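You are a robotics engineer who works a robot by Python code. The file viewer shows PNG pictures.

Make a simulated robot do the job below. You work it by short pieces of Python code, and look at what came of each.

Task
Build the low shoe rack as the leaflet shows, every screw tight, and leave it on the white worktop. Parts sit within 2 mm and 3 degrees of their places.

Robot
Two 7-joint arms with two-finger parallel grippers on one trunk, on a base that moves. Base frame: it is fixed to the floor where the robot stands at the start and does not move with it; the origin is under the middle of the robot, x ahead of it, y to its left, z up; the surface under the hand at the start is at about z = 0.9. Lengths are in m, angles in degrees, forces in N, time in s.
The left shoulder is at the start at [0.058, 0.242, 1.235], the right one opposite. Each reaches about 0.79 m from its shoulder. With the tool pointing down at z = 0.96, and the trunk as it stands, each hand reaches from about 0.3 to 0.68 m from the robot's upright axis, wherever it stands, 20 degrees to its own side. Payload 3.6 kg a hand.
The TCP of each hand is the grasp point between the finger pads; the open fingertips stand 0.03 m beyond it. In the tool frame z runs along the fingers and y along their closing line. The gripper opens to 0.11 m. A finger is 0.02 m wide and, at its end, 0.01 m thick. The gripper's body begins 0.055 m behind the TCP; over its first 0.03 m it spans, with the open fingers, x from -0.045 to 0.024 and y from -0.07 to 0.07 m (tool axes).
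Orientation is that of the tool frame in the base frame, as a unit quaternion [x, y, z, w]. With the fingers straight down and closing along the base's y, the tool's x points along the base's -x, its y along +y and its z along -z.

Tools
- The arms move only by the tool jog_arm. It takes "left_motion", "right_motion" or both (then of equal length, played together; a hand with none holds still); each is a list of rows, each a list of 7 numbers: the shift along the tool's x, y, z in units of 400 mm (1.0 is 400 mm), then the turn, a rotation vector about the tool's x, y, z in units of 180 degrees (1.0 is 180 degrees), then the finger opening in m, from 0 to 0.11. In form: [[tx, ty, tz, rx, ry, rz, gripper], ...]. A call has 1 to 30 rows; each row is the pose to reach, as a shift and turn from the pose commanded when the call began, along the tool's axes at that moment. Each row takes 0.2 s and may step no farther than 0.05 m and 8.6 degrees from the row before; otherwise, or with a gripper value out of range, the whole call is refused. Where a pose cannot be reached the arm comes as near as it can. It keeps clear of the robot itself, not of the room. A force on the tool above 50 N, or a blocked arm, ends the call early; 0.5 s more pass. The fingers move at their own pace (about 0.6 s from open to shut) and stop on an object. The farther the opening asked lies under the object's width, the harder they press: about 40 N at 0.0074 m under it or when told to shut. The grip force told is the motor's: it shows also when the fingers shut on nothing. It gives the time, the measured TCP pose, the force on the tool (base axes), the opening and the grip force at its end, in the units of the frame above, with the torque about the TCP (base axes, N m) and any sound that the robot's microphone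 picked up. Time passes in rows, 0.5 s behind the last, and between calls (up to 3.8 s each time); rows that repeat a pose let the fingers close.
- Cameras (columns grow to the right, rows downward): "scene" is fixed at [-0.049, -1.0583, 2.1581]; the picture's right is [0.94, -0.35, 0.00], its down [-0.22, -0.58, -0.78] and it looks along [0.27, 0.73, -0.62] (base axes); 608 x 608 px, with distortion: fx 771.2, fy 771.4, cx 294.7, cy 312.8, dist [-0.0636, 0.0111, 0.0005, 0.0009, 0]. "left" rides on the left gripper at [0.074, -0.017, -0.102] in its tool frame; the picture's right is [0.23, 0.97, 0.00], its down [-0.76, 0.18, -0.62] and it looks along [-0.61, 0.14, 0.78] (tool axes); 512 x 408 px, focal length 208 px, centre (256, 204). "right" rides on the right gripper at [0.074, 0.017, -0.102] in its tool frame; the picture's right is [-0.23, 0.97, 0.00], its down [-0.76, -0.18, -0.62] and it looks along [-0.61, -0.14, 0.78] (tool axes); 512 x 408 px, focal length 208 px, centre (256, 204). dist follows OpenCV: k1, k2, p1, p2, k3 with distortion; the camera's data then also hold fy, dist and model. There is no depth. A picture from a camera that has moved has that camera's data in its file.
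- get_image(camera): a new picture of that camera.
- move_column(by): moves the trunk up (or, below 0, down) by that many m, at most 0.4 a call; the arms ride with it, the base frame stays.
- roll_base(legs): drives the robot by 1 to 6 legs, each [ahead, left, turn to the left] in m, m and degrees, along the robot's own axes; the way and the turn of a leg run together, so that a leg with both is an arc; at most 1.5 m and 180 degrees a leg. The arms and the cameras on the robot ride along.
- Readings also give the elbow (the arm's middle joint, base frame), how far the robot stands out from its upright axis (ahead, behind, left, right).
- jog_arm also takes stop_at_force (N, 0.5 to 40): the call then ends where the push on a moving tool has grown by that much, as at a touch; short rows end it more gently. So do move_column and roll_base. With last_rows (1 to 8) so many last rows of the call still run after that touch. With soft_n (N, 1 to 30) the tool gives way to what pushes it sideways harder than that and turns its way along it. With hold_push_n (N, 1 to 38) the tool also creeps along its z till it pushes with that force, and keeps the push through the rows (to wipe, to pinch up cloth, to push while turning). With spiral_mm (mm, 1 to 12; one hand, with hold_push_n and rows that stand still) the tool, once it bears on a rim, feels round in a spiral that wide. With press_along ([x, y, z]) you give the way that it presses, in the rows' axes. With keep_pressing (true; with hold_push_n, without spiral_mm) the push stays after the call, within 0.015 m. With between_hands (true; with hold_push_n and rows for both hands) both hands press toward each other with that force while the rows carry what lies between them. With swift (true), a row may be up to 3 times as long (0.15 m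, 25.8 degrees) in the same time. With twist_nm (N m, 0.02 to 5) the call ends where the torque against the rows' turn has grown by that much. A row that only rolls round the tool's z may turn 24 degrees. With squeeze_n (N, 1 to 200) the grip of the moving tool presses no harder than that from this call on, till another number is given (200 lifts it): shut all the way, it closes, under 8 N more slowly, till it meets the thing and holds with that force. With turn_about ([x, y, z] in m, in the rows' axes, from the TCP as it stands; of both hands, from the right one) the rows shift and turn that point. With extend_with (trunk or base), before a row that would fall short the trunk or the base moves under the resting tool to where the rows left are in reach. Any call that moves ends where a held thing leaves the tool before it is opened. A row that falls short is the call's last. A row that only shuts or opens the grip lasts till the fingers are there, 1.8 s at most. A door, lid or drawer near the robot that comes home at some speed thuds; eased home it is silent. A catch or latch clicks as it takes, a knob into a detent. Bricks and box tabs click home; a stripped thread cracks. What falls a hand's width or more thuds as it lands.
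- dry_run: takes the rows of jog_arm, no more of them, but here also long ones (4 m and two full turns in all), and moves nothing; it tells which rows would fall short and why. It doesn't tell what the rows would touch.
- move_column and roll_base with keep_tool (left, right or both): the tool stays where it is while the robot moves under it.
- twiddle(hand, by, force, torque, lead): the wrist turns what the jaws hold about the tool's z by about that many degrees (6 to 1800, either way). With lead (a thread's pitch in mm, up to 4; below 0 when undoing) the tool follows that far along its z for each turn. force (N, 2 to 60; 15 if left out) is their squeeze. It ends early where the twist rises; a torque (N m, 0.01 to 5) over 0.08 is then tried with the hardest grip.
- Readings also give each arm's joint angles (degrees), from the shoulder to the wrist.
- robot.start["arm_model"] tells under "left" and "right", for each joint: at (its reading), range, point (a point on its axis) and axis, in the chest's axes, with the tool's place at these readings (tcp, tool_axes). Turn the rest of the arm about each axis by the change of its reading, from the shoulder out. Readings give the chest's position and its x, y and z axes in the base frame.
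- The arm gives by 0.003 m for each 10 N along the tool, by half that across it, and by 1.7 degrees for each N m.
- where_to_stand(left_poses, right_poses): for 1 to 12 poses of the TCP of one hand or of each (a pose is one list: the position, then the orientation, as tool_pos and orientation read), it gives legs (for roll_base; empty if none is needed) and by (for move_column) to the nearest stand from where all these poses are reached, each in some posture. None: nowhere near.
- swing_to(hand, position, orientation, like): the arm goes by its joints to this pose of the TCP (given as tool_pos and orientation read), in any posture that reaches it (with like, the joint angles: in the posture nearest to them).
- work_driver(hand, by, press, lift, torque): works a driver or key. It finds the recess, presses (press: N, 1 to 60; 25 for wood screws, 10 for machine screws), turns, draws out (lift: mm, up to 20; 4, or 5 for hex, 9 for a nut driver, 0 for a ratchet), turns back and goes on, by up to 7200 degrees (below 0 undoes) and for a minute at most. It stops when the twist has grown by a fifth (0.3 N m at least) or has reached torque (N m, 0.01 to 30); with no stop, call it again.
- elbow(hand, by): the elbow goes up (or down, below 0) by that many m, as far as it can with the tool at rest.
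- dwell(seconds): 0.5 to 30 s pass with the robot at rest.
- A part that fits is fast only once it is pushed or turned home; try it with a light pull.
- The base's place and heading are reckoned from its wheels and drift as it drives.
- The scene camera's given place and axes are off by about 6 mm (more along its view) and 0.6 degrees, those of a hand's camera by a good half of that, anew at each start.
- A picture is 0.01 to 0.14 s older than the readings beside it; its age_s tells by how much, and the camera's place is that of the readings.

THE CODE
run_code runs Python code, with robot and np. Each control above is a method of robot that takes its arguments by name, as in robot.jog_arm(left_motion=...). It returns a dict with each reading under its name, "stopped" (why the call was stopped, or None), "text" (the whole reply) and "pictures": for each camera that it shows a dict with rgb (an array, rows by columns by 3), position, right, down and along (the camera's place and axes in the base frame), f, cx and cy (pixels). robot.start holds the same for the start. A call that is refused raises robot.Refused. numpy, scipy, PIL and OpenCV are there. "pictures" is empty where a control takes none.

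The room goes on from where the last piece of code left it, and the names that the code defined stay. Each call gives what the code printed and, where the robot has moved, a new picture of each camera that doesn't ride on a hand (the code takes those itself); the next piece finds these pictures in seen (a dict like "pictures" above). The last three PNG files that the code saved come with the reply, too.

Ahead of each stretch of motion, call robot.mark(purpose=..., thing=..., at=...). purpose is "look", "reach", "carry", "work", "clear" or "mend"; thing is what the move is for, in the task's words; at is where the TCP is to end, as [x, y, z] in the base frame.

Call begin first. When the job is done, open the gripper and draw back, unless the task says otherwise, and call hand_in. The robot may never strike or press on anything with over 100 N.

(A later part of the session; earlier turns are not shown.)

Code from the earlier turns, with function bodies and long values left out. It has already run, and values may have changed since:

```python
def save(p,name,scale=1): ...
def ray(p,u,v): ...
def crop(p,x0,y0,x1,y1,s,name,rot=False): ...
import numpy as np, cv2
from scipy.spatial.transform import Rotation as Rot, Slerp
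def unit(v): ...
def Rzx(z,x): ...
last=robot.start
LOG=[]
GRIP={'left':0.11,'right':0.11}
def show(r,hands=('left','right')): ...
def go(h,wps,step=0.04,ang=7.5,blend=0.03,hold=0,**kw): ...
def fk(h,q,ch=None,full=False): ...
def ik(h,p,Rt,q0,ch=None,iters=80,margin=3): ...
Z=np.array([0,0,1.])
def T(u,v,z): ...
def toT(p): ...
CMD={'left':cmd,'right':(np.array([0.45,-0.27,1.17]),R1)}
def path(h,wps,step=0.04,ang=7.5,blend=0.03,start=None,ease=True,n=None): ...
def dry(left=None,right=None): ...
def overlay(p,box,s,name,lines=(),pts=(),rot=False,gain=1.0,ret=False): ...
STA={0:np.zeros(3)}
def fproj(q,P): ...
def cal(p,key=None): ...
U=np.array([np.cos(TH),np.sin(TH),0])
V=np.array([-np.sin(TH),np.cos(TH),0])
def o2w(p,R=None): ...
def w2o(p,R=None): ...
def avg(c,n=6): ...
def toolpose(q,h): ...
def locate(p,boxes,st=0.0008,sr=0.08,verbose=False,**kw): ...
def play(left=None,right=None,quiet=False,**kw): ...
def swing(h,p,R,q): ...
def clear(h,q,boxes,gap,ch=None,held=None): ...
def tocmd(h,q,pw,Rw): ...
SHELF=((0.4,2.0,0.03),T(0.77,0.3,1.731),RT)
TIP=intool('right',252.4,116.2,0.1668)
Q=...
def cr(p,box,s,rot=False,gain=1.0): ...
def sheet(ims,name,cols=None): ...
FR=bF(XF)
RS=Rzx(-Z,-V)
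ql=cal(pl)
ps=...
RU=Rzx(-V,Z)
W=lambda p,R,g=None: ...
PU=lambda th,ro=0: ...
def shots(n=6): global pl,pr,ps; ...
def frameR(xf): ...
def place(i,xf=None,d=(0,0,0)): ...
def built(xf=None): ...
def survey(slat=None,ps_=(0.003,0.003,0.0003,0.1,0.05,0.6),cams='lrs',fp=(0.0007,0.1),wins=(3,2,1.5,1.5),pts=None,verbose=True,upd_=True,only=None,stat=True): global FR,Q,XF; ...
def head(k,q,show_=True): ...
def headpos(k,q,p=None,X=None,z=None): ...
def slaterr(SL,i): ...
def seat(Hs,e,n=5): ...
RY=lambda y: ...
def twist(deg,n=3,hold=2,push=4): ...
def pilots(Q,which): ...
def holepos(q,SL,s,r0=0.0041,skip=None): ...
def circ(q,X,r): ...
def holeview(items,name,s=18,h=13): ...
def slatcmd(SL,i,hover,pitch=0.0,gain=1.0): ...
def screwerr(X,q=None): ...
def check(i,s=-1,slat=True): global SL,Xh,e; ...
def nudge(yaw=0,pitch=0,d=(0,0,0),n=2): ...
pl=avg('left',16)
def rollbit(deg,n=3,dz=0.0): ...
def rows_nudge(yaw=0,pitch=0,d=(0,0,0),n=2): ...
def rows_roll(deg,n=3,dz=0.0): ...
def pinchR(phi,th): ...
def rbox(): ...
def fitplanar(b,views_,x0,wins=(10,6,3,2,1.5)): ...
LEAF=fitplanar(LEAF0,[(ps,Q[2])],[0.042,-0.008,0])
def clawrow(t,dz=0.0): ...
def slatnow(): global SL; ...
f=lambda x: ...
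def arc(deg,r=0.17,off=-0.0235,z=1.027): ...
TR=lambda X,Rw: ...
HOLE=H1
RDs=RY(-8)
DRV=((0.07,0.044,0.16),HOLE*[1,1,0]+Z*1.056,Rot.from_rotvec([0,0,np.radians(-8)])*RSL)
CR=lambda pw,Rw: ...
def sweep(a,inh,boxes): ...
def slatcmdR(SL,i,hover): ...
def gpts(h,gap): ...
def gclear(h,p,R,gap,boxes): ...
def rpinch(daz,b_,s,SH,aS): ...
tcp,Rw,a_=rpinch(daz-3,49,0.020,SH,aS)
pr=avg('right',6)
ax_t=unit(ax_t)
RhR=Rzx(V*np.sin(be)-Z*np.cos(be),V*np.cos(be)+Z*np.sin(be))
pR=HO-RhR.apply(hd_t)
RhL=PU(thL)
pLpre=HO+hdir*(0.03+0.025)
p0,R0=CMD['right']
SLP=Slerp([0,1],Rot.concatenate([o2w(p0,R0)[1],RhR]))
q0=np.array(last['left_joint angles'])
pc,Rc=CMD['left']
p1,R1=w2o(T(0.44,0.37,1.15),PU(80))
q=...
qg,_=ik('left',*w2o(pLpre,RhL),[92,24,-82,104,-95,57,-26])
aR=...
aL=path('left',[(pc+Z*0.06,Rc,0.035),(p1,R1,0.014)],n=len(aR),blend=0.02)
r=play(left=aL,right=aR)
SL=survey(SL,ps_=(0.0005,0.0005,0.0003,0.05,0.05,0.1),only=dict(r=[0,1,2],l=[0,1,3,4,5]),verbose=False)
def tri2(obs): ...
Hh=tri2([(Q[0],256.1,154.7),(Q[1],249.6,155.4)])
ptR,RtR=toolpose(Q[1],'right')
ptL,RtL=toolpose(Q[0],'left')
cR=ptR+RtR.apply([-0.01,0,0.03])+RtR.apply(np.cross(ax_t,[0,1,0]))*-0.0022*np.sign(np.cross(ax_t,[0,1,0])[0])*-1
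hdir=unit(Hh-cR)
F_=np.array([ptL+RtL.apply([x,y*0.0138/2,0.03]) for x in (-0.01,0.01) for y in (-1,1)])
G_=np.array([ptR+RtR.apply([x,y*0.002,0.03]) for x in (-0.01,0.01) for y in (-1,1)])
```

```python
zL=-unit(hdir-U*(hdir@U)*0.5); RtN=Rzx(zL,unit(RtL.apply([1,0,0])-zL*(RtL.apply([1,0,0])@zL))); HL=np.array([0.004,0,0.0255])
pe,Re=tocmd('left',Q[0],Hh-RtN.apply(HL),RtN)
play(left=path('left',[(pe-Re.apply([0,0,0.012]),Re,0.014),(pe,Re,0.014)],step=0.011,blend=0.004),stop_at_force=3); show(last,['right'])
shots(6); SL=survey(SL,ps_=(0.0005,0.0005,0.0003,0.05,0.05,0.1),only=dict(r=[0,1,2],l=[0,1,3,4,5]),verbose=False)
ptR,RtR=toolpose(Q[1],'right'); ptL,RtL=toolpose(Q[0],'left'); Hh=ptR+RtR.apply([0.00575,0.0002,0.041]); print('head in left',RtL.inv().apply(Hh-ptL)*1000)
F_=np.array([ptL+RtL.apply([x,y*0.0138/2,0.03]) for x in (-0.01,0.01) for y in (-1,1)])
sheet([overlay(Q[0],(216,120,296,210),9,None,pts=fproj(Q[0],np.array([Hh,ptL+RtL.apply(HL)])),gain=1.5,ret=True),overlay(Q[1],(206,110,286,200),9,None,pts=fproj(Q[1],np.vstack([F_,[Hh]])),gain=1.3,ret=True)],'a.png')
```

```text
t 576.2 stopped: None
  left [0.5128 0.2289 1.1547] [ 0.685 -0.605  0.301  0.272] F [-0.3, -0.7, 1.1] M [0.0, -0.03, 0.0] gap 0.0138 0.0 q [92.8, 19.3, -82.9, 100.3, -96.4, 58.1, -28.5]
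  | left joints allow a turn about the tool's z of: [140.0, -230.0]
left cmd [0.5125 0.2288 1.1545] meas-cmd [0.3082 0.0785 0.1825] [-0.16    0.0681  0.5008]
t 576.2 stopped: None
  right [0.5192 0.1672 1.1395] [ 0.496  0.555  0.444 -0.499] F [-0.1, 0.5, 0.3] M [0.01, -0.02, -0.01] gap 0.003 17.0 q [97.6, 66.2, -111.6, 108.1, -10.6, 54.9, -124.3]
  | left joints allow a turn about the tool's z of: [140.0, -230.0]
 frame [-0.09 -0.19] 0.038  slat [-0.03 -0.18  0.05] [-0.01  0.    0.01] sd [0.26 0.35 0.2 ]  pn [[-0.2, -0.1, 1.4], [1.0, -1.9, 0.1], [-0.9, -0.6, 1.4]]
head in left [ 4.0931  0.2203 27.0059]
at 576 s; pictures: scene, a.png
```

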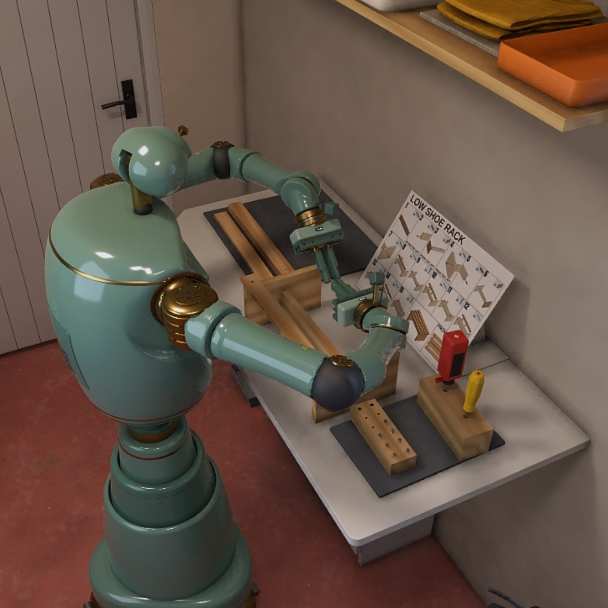

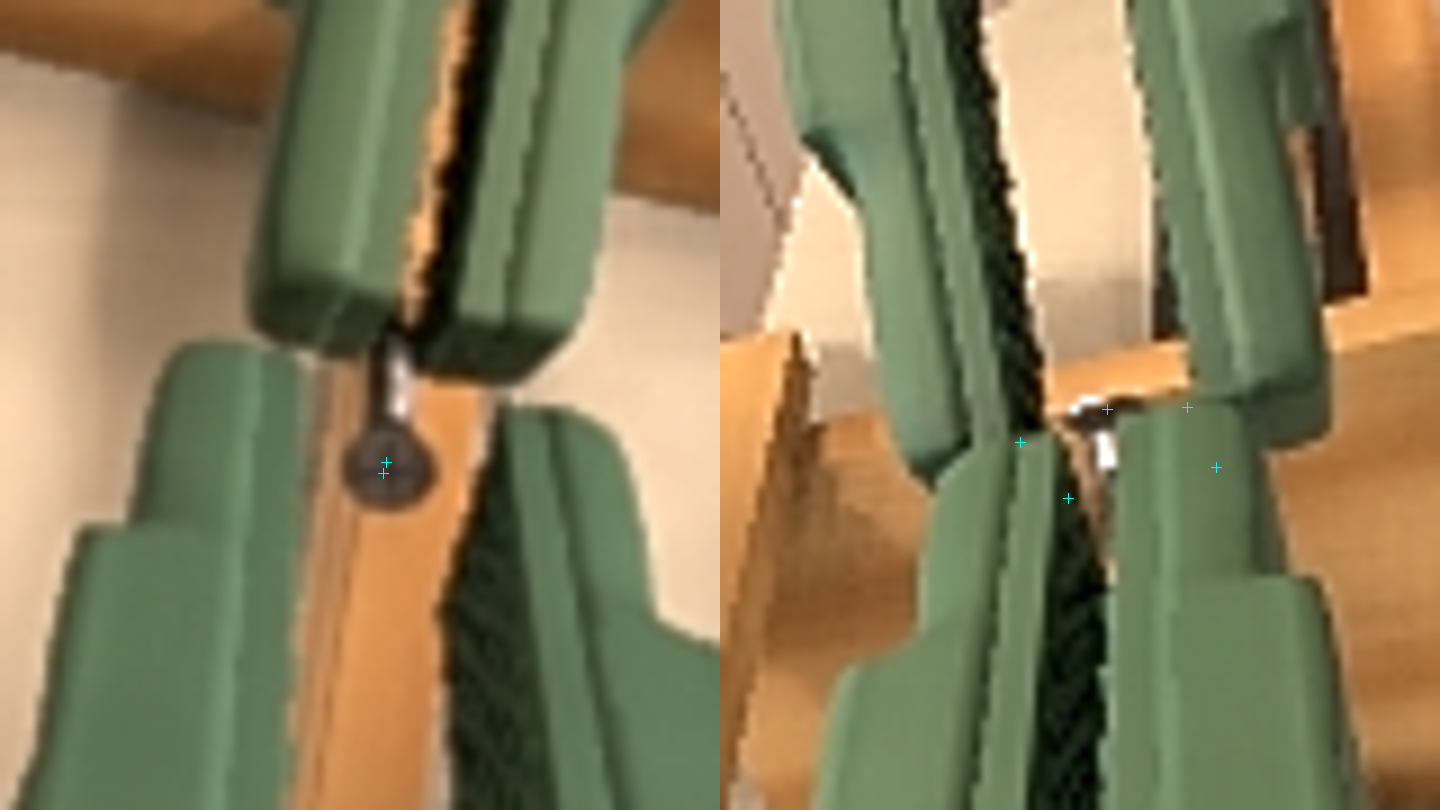

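```python
pc,Rc=CMD['left']; pe=pc+Rc.apply([0,0,0.0012])
r=play(left=[(pe,Rc,0.014),(pe,Rc,0.0),(pe,Rc,0.0),(pe,Rc,0.0)],squeeze_n=14); show(r,['right'])
shots(4); sheet([cr(pl,(216,120,296,210),9,gain=1.5),cr(pr,(206,110,286,200),9,gain=1.3)],'a.png')
```

```text
t 577.9 stopped: None
  left [0.5121 0.2291 1.154 ] [ 0.681 -0.609  0.299  0.276] F [-1.3, -0.4, 0.7] M [-0.04, 0.03, -0.03] gap 0.0063 31.7 q [92.5, 19.0, -82.8, 99.7, -95.9, 58.2, -29.6]
  | left joints allow a turn about the tool's z of: [140.0, -230.0]
left cmd [0.5126 0.2279 1.1537] meas-cmd [-0.4849  1.1615  0.2898] [-0.3208  0.2416 -0.2906]
t 577.9 stopped: None
  right [0.5194 0.1672 1.1393] [ 0.497  0.554  0.445 -0.498] F [1.2, 0.4, -0.3] M [-0.03, -0.01, -0.04] gap 0.003 17.0 q [97.6, 66.2, -111.6, 108.1, -10.5, 54.7, -124.2]
  | left joints allow a turn about the tool's z of: [140.0, -230.0]
at 578 s; pictures: scene, a.png
```

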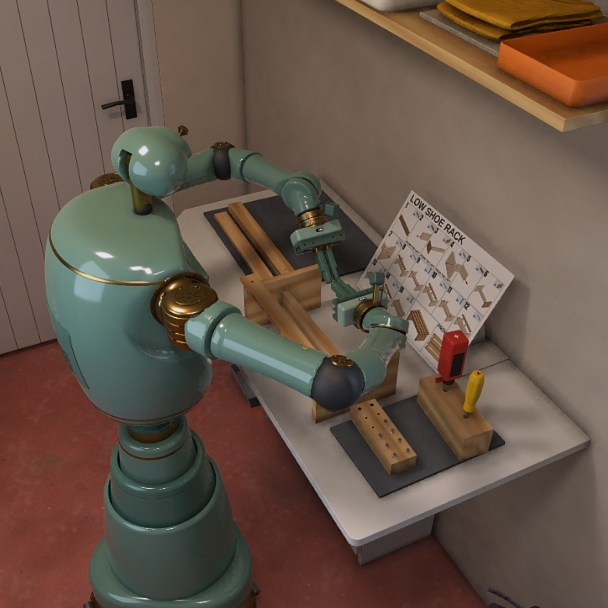

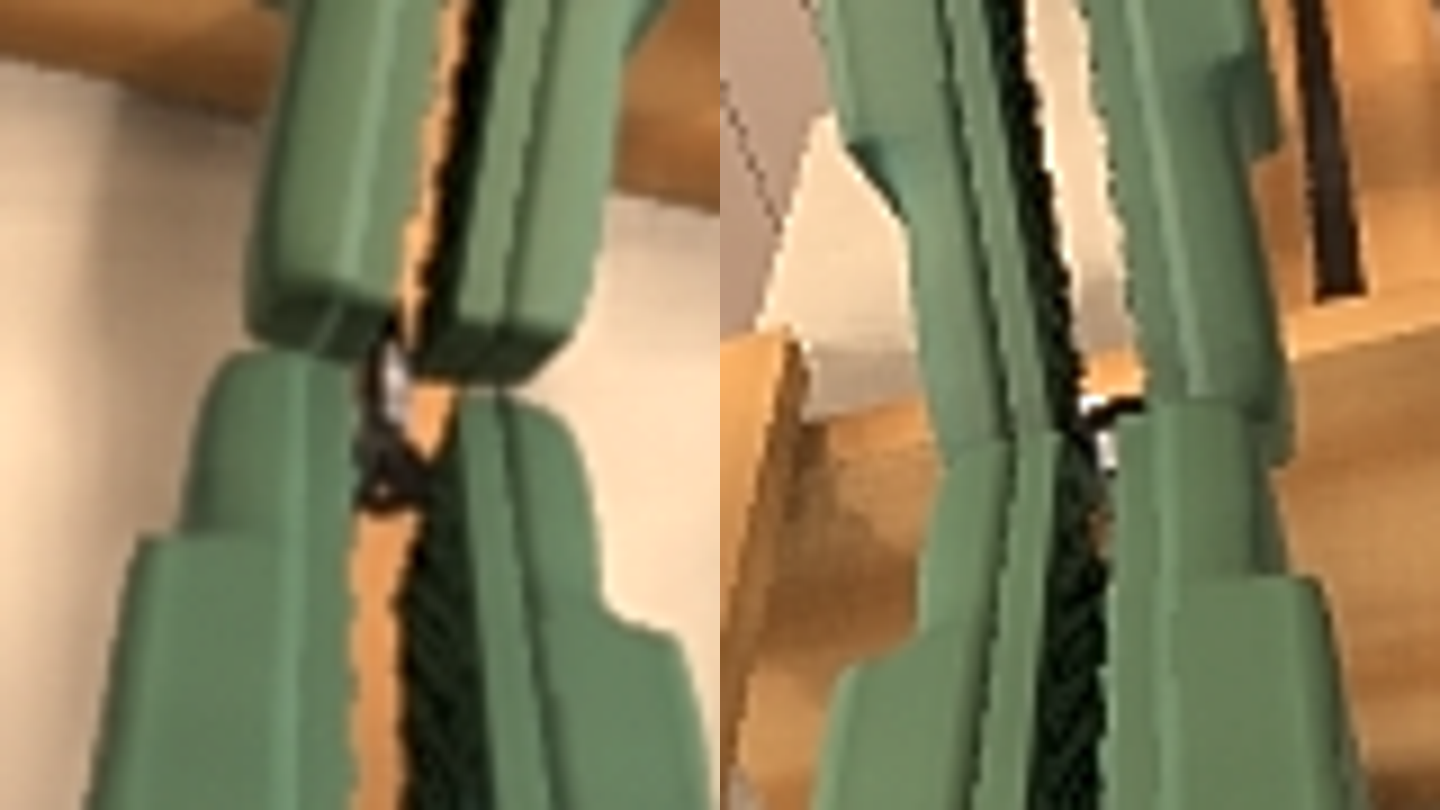

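```python
p0,R0=CMD['right']
r=play(right=[(p0,R0,0.009),(p0,R0,0.014)]); show(r,['left'])
shots(4); sheet([cr(pl,(216,110,296,200),9,gain=1.5),cr(pr,(206,120,286,210),9,gain=1.3)],'a.png')
```

```text
t 578.9 stopped: None
  right [0.5183 0.1666 1.1383] [ 0.497  0.554  0.444 -0.498] F [0.3, -0.7, 0.4] M [0.0, 0.01, 0.01] gap 0.0139 0.1 q [97.6, 66.3, -111.6, 108.4, -10.5, 54.5, -124.1]
  | right joints allow a turn about the tool's z of: [320.0, -60.0]
right cmd [0.5181 0.1678 1.1388] meas-cmd [ 0.1826 -1.2414 -0.4747] [-0.2697  0.1454 -0.4976]
t 578.9 stopped: None
  left [0.5123 0.229  1.1537] [ 0.681 -0.609  0.3    0.275] F [0.2, 0.2, 0.1] M [0.01, -0.01, 0.0] gap 0.0063 31.7 q [92.5, 19.0, -82.9, 99.7, -96.0, 58.2, -29.6]
  | right joints allow a turn about the tool's z of: [320.0, -60.0]
at 579 s; pictures: scene, a.png
```

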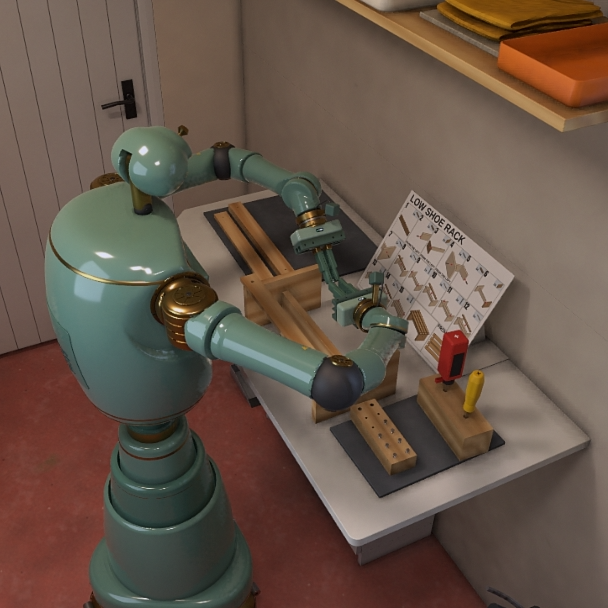

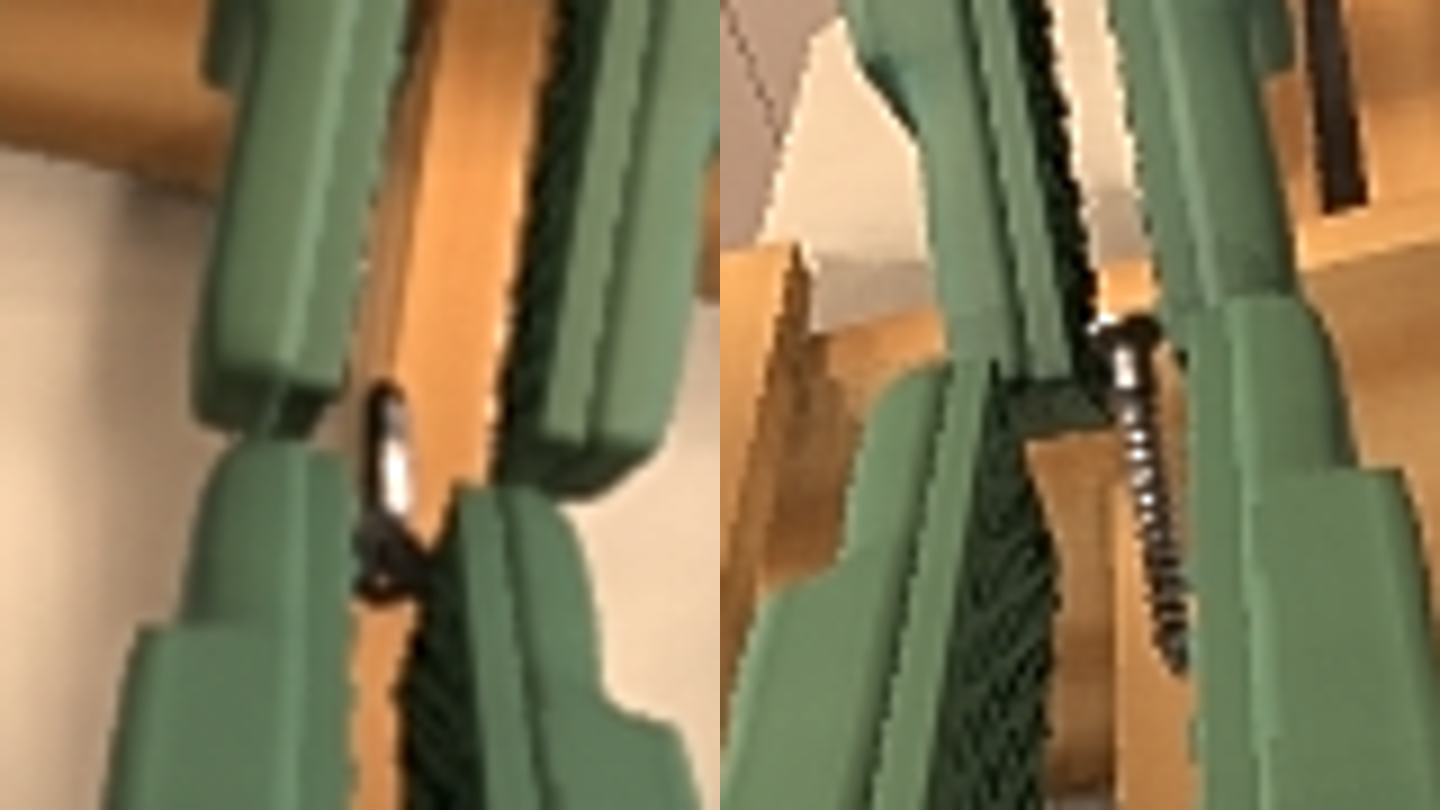

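```python
SL=survey(SL,ps_=(0.0005,0.0005,0.0003,0.05,0.05,0.1),only=dict(r=[0,1,2],l=[0,1,3,4,5]),verbose=False); ptL,RtL=toolpose(Q[0],'left')
Pp=tri2([(Q[0],258.8,152.0),(Q[1],257.0,195.1)]); Hh=tri2([(Q[0],259.1,172.2),(Q[1],251.0,155.8)])
PL=RtL.inv().apply(Pp-ptL); HL=RtL.inv().apply(Hh-ptL); axL=unit(PL-HL); print(PL*1000,HL*1000,axL,np.linalg.norm(PL-HL))
Rcor=Rot.align_vectors([[0,0,1]],[axL])[0]; RI=RS*Rcor; print(toT(RI.apply(axL)))
Xl=SL[1]+SL[2].apply([0,0.1805,0.006]); pI=Xl-RI.apply(PL)
pc,Rc=CMD['left']; p0,R0=CMD['right']
aL=path('left',[(pc-Rc.apply([0,0,0.028]),Rc),W(pI+Z*0.05-V*0.03+U*0.025,Rot.from_rotvec(-U*np.radians(15))*RI),W(pI+Z*0.012,RI)],step=0.03,blend=0.015)
ps2=cal(ps); DTOP=HOLE*[1,1,0]+Z*1.082-RDs.apply([TIP[0],TIP[1],0])
aR=path('right',[(p0-V*0.04-Z*0.005,R0,0.02),W(T(0.58,-0.03,1.19),Rot.from_rotvec(U*np.radians(35))*RY(50),0.05),W(DTOP+Z*0.115-U*0.01,RY(0),0.066),W(DTOP+Z*0.10,RDs,0.066)],step=0.04,blend=0.02)
q=np.array(last['right_joint angles']); cl=[]
for p_,R_,g in aR:
    q,e_=ik('right',p_,R_,q); cl.append(clear('right',q,[FR[2],place(0),LEAF,DRV],g))
print(len(aL),len(aR),np.round(q),np.round(np.min(cl,0),3)); r=dry(left=aL,right=aR)
if 'every row' in r['text']:
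    robot.mark(purpose='mend',thing='fallen screw, into the left hole of the first slat',at=[float(x) for x in w2o(pI-Z*0.012)])
    play(left=aL,right=aR); shots(8)
    SL=survey(SL,ps_=(0.0005,0.0005,0.0003,0.05,0.05,0.1),only=dict(r=[0,1,2,3,4,5],l=[0,1,2]),verbose=False); slaterr(SL,0)
    Xl=SL[1]+SL[2].apply([0,0.1805,0.006]); ptL,RtL=toolpose(Q[0],'left'); Pp=ptL+RtL.apply(PL); print('point-hole',toT(Pp-Xl)*1000)
    holeview([(Q[0],Xl,[Pp,ptL+RtL.apply(HL)]),(Q[2],Xl,[Pp,ptL+RtL.apply(HL)])],'a.png',s=14,h=26); save(pr,'b.png',2)
```

```text
frame [ 0.02 -0.09] 0.018  slat [ 0.11 -0.08 -0.  ] [-0.02  0.   -0.01] sd [0.27 0.35 0.2 ]  pn [[-1.1, -0.1, 0.1], [0.4, -0.3, -0.6], [-0.9, -0.5, 1.3]]
  tri resid [[-0.08, -0.01], [-0.09, 0.01]]
  tri resid [[-0.31, -0.03], [-0.28, 0.03]]
[ 5.8591  0.1136 54.8672] [ 4.7039 -0.0428 24.8171] [0.0384 0.0052 0.9992] 0.030072650883368992
[ 0.  0. -1.]
10 20 [ 132.   38. -143.   62.  -82.   98.  -14.] [0.063 0.077 0.166 0.018]
every row is in reach
t 583.6 stopped: None
  left [0.3803 0.3937 1.1106] [ 0.748 -0.663 -0.012 -0.015] F [0.6, -0.2, -0.3] M [0.0, -0.01, -0.03] gap 0.0063 31.4 q [116.7, 26.0, -102.6, 127.8, -104.3, 93.8, -20.6]
  right [ 0.6815 -0.0554  1.183 ] [ 1.    -0.012  0.     0.001] F [-0.1, -0.4, 0.2] M [0.0, -0.02, -0.01] gap 0.0659 0.1 q [125.6, 43.0, -126.3, 62.1, -98.4, 107.0, -13.7]
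  | left joints allow a turn about the tool's z of: [150.0, -230.0]
  | right joints allow a turn about the tool's z of: [190.0, -150.0]
left cmd [0.3807 0.392  1.1098] meas-cmd [-0.4398  1.651   0.8382] [-0.0223 -0.0795  0.0293]
right cmd [ 0.6815 -0.0547  1.182 ] meas-cmd [-0.0193 -0.6899  1.    ] [-0.1146  0.0011 -0.239 ]
 frame [-0.3  -0.02] -0.12  slat [-0.05 -0.22 -0.02] [-0.    0.    0.04] sd [0.25 0.33 0.25]  pn [[-0.1, 0.0, 0.6], [-0.1, 0.4, -0.7], [-1.0, -0.6, 1.2]]
 left hole [ 0.58  0.02 -0.08]  right hole [0.07 0.02 0.13]  rot [-0.03  0.   -0.08]
point-hole [ 0.2699 -0.7815 13.3216]
at 584 s; pictures: scene, a.png, b.png
```

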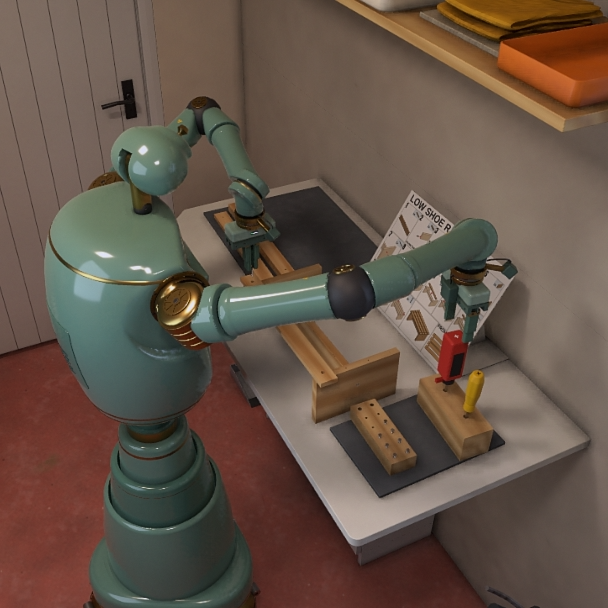

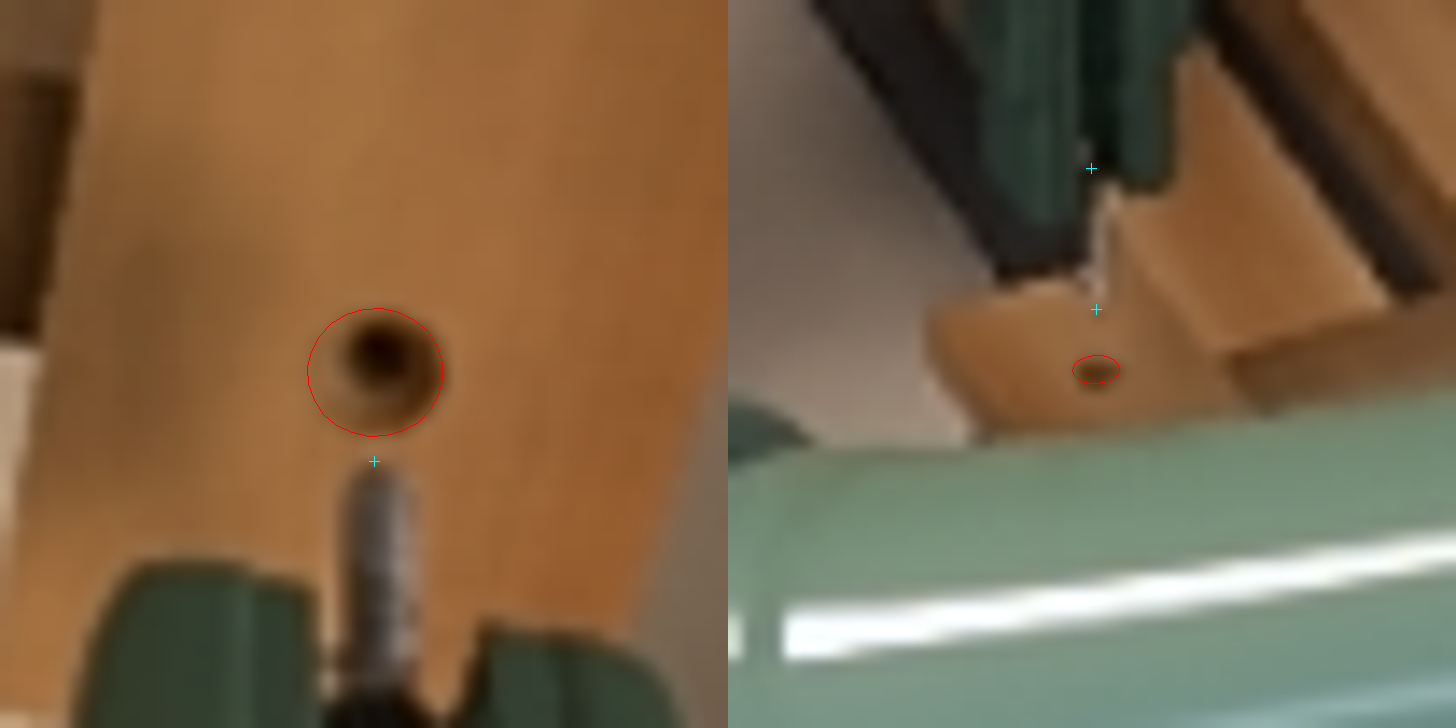

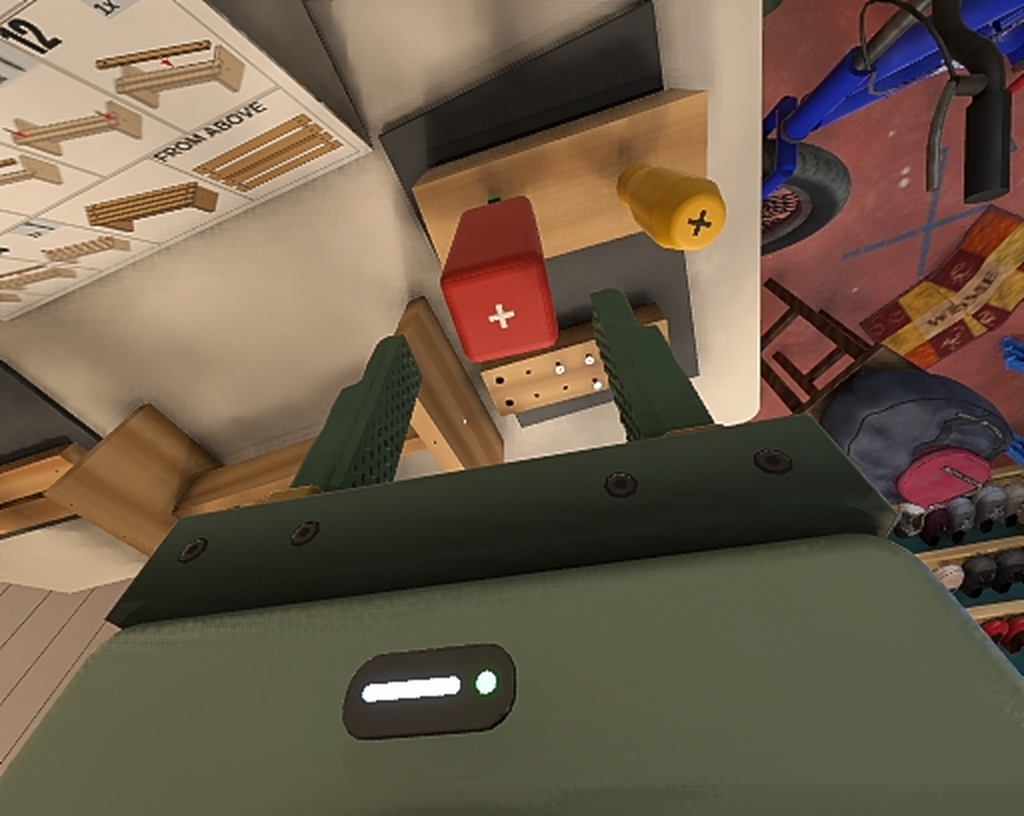

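```python
def lpoint():
    global pl,ql,Pp
    pl=avg('left',6); ql=locate(pl,[SL,FR[1],FR[0]],st=0.002); ptL,RtL=toolpose(ql,'left'); Pp=ptL+RtL.apply(PL); e=Pp-Xl; print('point-hole',np.round(toT(e)*1000,2))
    holeview([(ql,Xl,[Pp,ptL+RtL.apply(HL)])],'a.png',s=14,h=24); return e
e=Pp-Xl; pc,Rc=CMD['left']
play(left=path('left',[(pc-e*[0.8,0.8,1]+Z*0.002,Rc)],step=0.006)); e=lpoint()
```

```text
t 584.6 stopped: None
  left [0.3803 0.3936 1.0974] [ 0.749 -0.662 -0.012 -0.015] F [-0.7, -0.1, 0.0] M [0.0, 0.01, 0.04] gap 0.0063 31.9 q [115.4, 25.7, -103.7, 128.1, -106.0, 92.8, -19.5]
  | left joints allow a turn about the tool's z of: [150.0, -230.0]
left cmd [0.3805 0.3926 1.0984] meas-cmd [-0.1513  0.9558 -1.0403] [-0.0226 -0.0827  0.191 ]
  pose fix [-0.7203 -1.0774 -0.4864] [-0.0244  0.0379 -0.0217]
point-hole [ 0.29 -0.48  1.09]
at 585 s; pictures: scene, a.png
```

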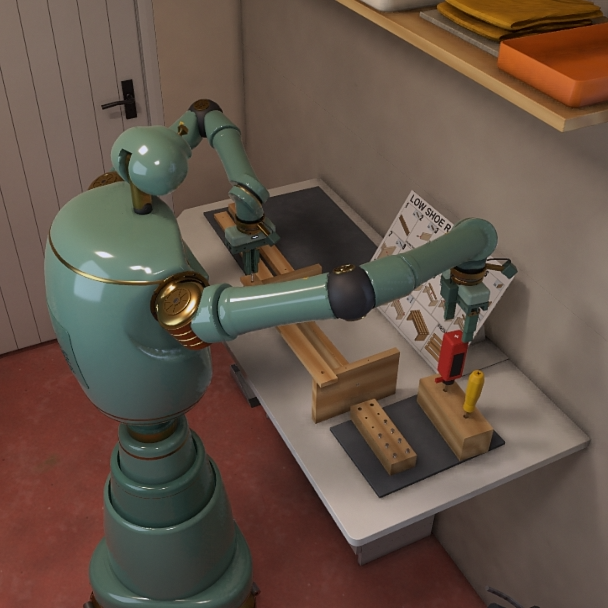

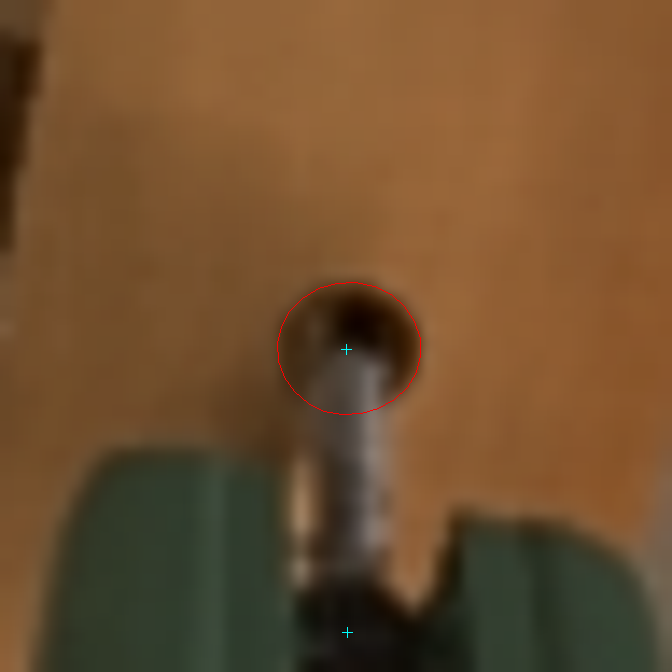

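```python
shots(6)
save(ps,'a.png',2); save(pl,'b.png',2); save(pr,'c.png',2)
show(last)
print(CMD['left'][0],CMD['right'][0],GRIP)
print('Xl',toT(Xl),'PL',PL,'HL',HL, 'SL',toT(SL[1]))
print(toT(o2w(CMD['left'][0])),toT(o2w(CMD['right'][0])))
print('DTOP',DTOP)
print(STA)
```

```text
t 584.6 stopped: None
  left [0.3803 0.3936 1.0974] [ 0.749 -0.662 -0.012 -0.015] F [-0.7, -0.1, 0.0] M [0.0, 0.01, 0.04] gap 0.0063 31.9 q [115.4, 25.7, -103.7, 128.1, -106.0, 92.8, -19.5]
  right [ 0.6814 -0.055   1.1833] [ 1.    -0.011  0.     0.001] F [0.0, 0.5, -1.0] M [0.0, 0.0, -0.05] gap 0.0659 0.1 q [125.7, 43.1, -126.3, 62.3, -98.4, 107.0, -13.6]
  | left joints allow a turn about the tool's z of: [150.0, -230.0]
[0.3805 0.3926 1.0984] [ 0.6815 -0.0547  1.182 ] {'left': 0.0, 'right': 0.066}
Xl [0.4204 0.3425 1.0427] PL [0.0059 0.0001 0.0549] HL [ 0.0047 -0.      0.0248] SL [0.4199 0.1619 1.0368]
[0.4202 0.347  1.0984] [ 0.6656 -0.1331  1.182 ]
DTOP [ 0.6767 -0.0533  1.082 ]
{0: array([0., 0., 0.]), 1: array([-0.0014, -0.0075, -0.0006]), 2: array([-0.0048, -0.0082,  0.0005]), 3: array([-0.005 , -0.0005, -0.0001]), 4: array([-0.0057, -0.0016, -0.0002]), 5: array([-0.0047,  0.0021, -0.0011])}
at 585 s; pictures: a.png, b.png, c.png
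```

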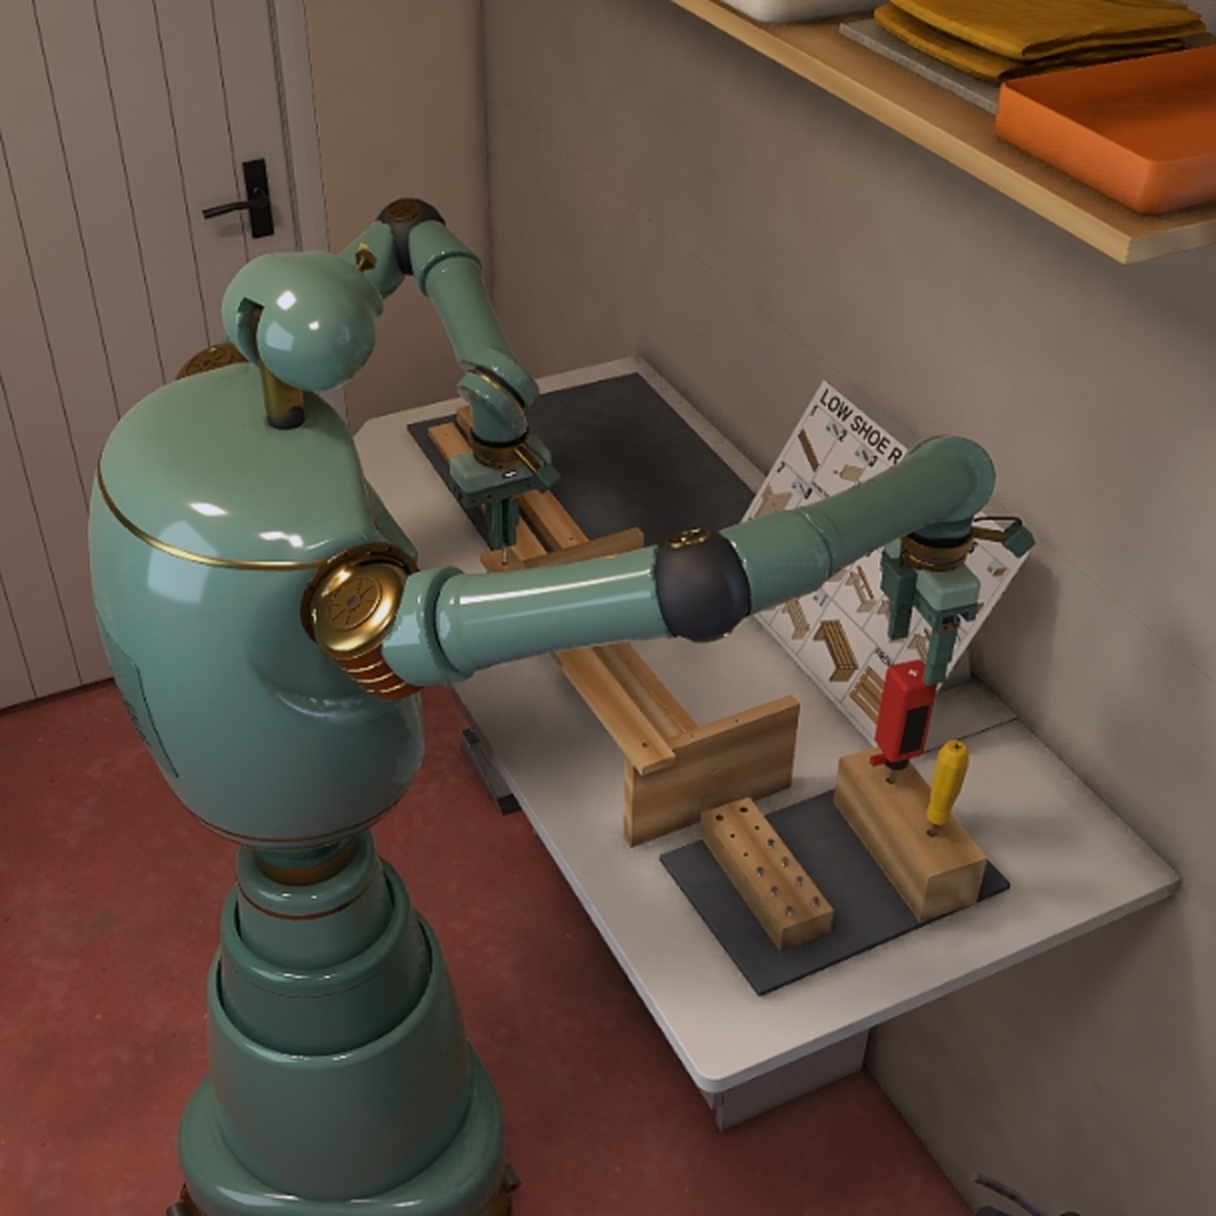

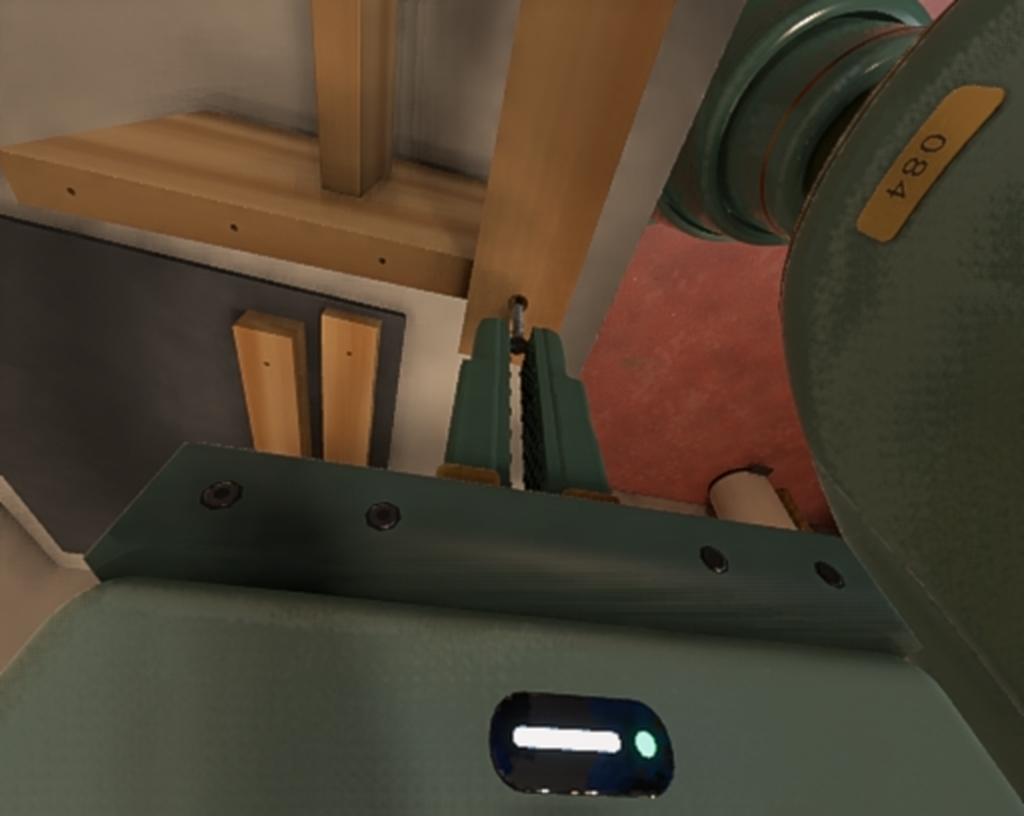

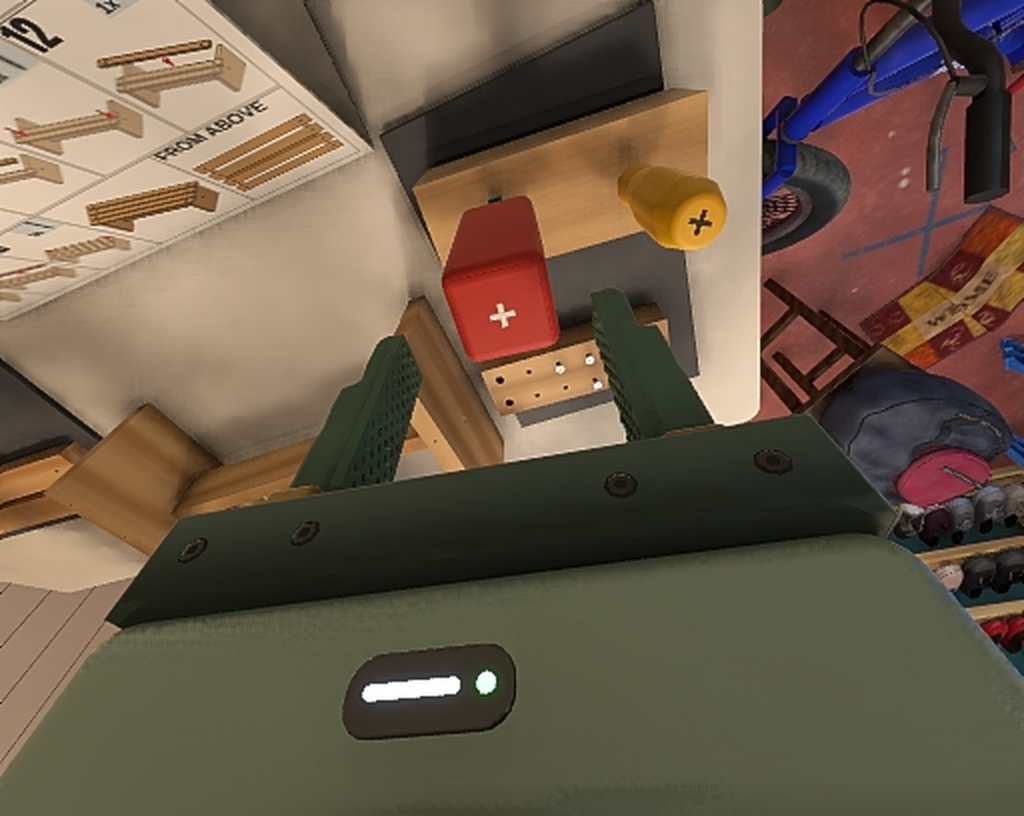

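```python
pc,Rc=CMD['left']
robot.mark(purpose='mend',thing='30 mm screw into slat 1',at=[float(x) for x in pc+[0,0,-0.009]])
d=-T(0.0003,-0.0005,0)*0.8
play(left=[(pc+d*min(1,t*2)-Z*0.009*t,Rc,0.0) for t in (0.33,0.66,1.0)],stop_at_force=2.5)
e=lpoint()
crop(pl,220,120,300,200,12,'b.png')
```

```text
t 585.7 stopped: None
  left [0.38   0.3917 1.0894] [ 0.748 -0.663 -0.012 -0.015] F [-0.1, 0.8, -0.9] M [0.02, -0.01, 0.0] gap 0.0063 32.0 q [114.3, 25.3, -104.6, 128.0, -107.3, 91.9, -18.6]
  | left joints allow a turn about the tool's z of: [150.0, -230.0]
left cmd [0.3802 0.393  1.0894] meas-cmd [-0.1657 -1.313  -0.0403] [-0.0223 -0.0795  0.0293]
  pose fix [-0.8734 -1.5568  1.508 ] [-0.0205  0.0182  0.0064]
point-hole [ 0.68 -1.86 -8.09]
at 586 s; pictures: scene, a.png, b.png
```

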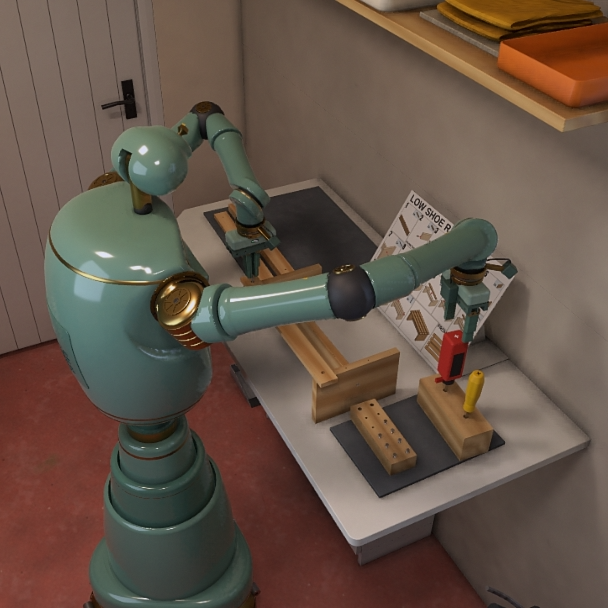

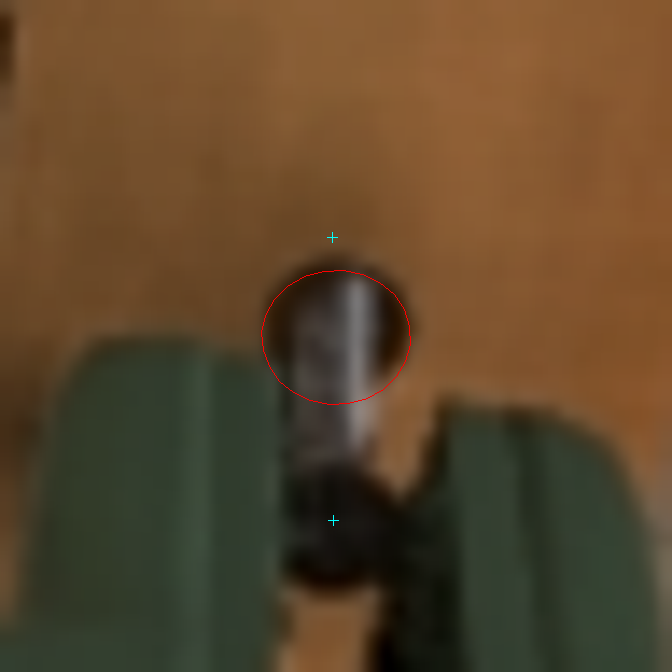

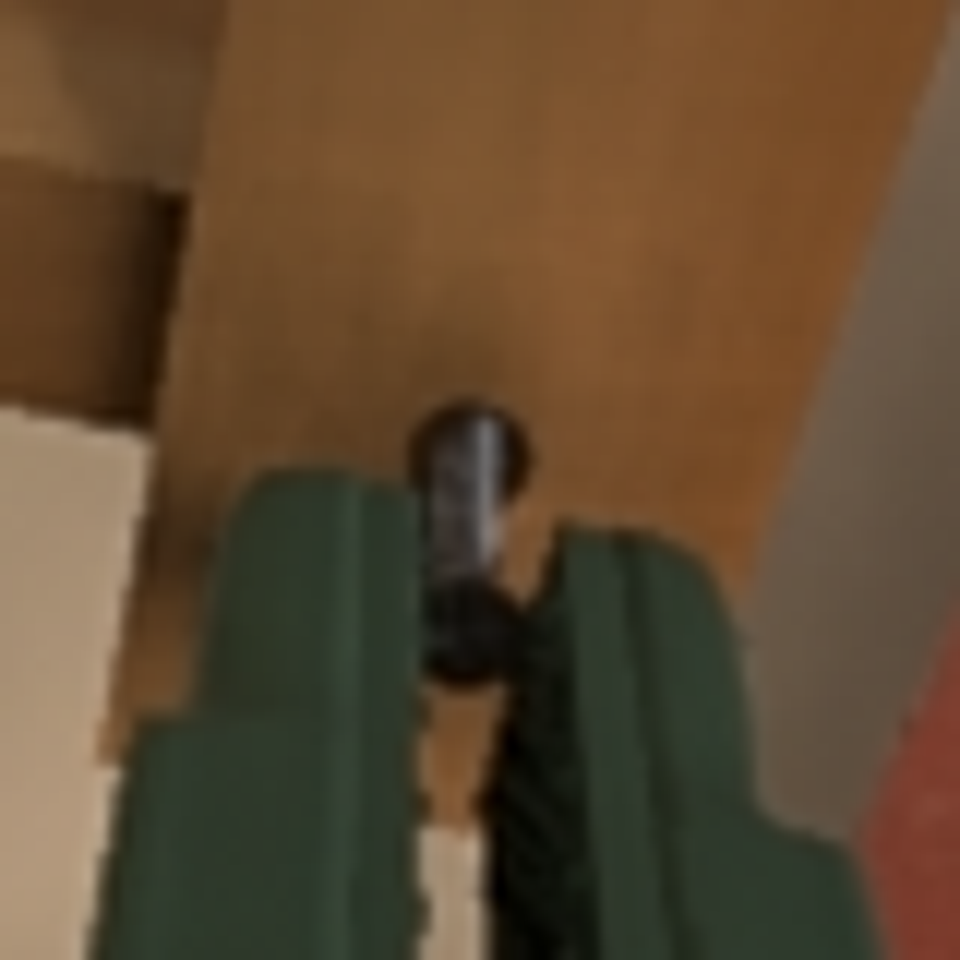

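```python
print(toT(RI.apply(np.eye(3))).round(2)); print(toT(RU.apply(np.eye(3))).round(2))
for L in LOG:
    if 'left_orientation' in L:
        R=Rot.from_quat(L['left_orientation'])
        if np.degrees((R.inv()*RU).magnitude())<4: lastRU=L
print(lastRU['time'],lastRU['left_tool_pos'],lastRU['left_joint angles'],lastRU['left_finger_gap'],[k for k in lastRU])
```

```text
[[ 0.   -1.   -0.04]
 [-1.    0.   -0.01]
 [ 0.01  0.04 -1.  ]]
[[ 0.  0.  1.]
 [-1. -0.  0.]
 [ 0. -1.  0.]]
568.2 [0.3698, 0.4756, 1.0422] [93.2, 67.6, -134.3, 117.5, -144.6, -56.2, 47.0] 0.0539 ['stopped', 'text', 'time', 'left_tool_pos', 'left_orientation', 'left_wrist_force', 'left_moment', 'left_finger_gap', 'left_finger_force', 'left_joint angles', 'left_elbow', 'right_tool_pos', 'right_orientation', 'right_wrist_force', 'right_moment', 'right_finger_gap', 'right_finger_force', 'right_joint angles', 'right_elbow', "right joints allow a turn about the tool's z of", 'trunk travel left (down, up)', 'robot x, y, heading', 'stands out', 'chest position', 'chest axes']
at 586 s; pictures: none, as the robot has not moved
```

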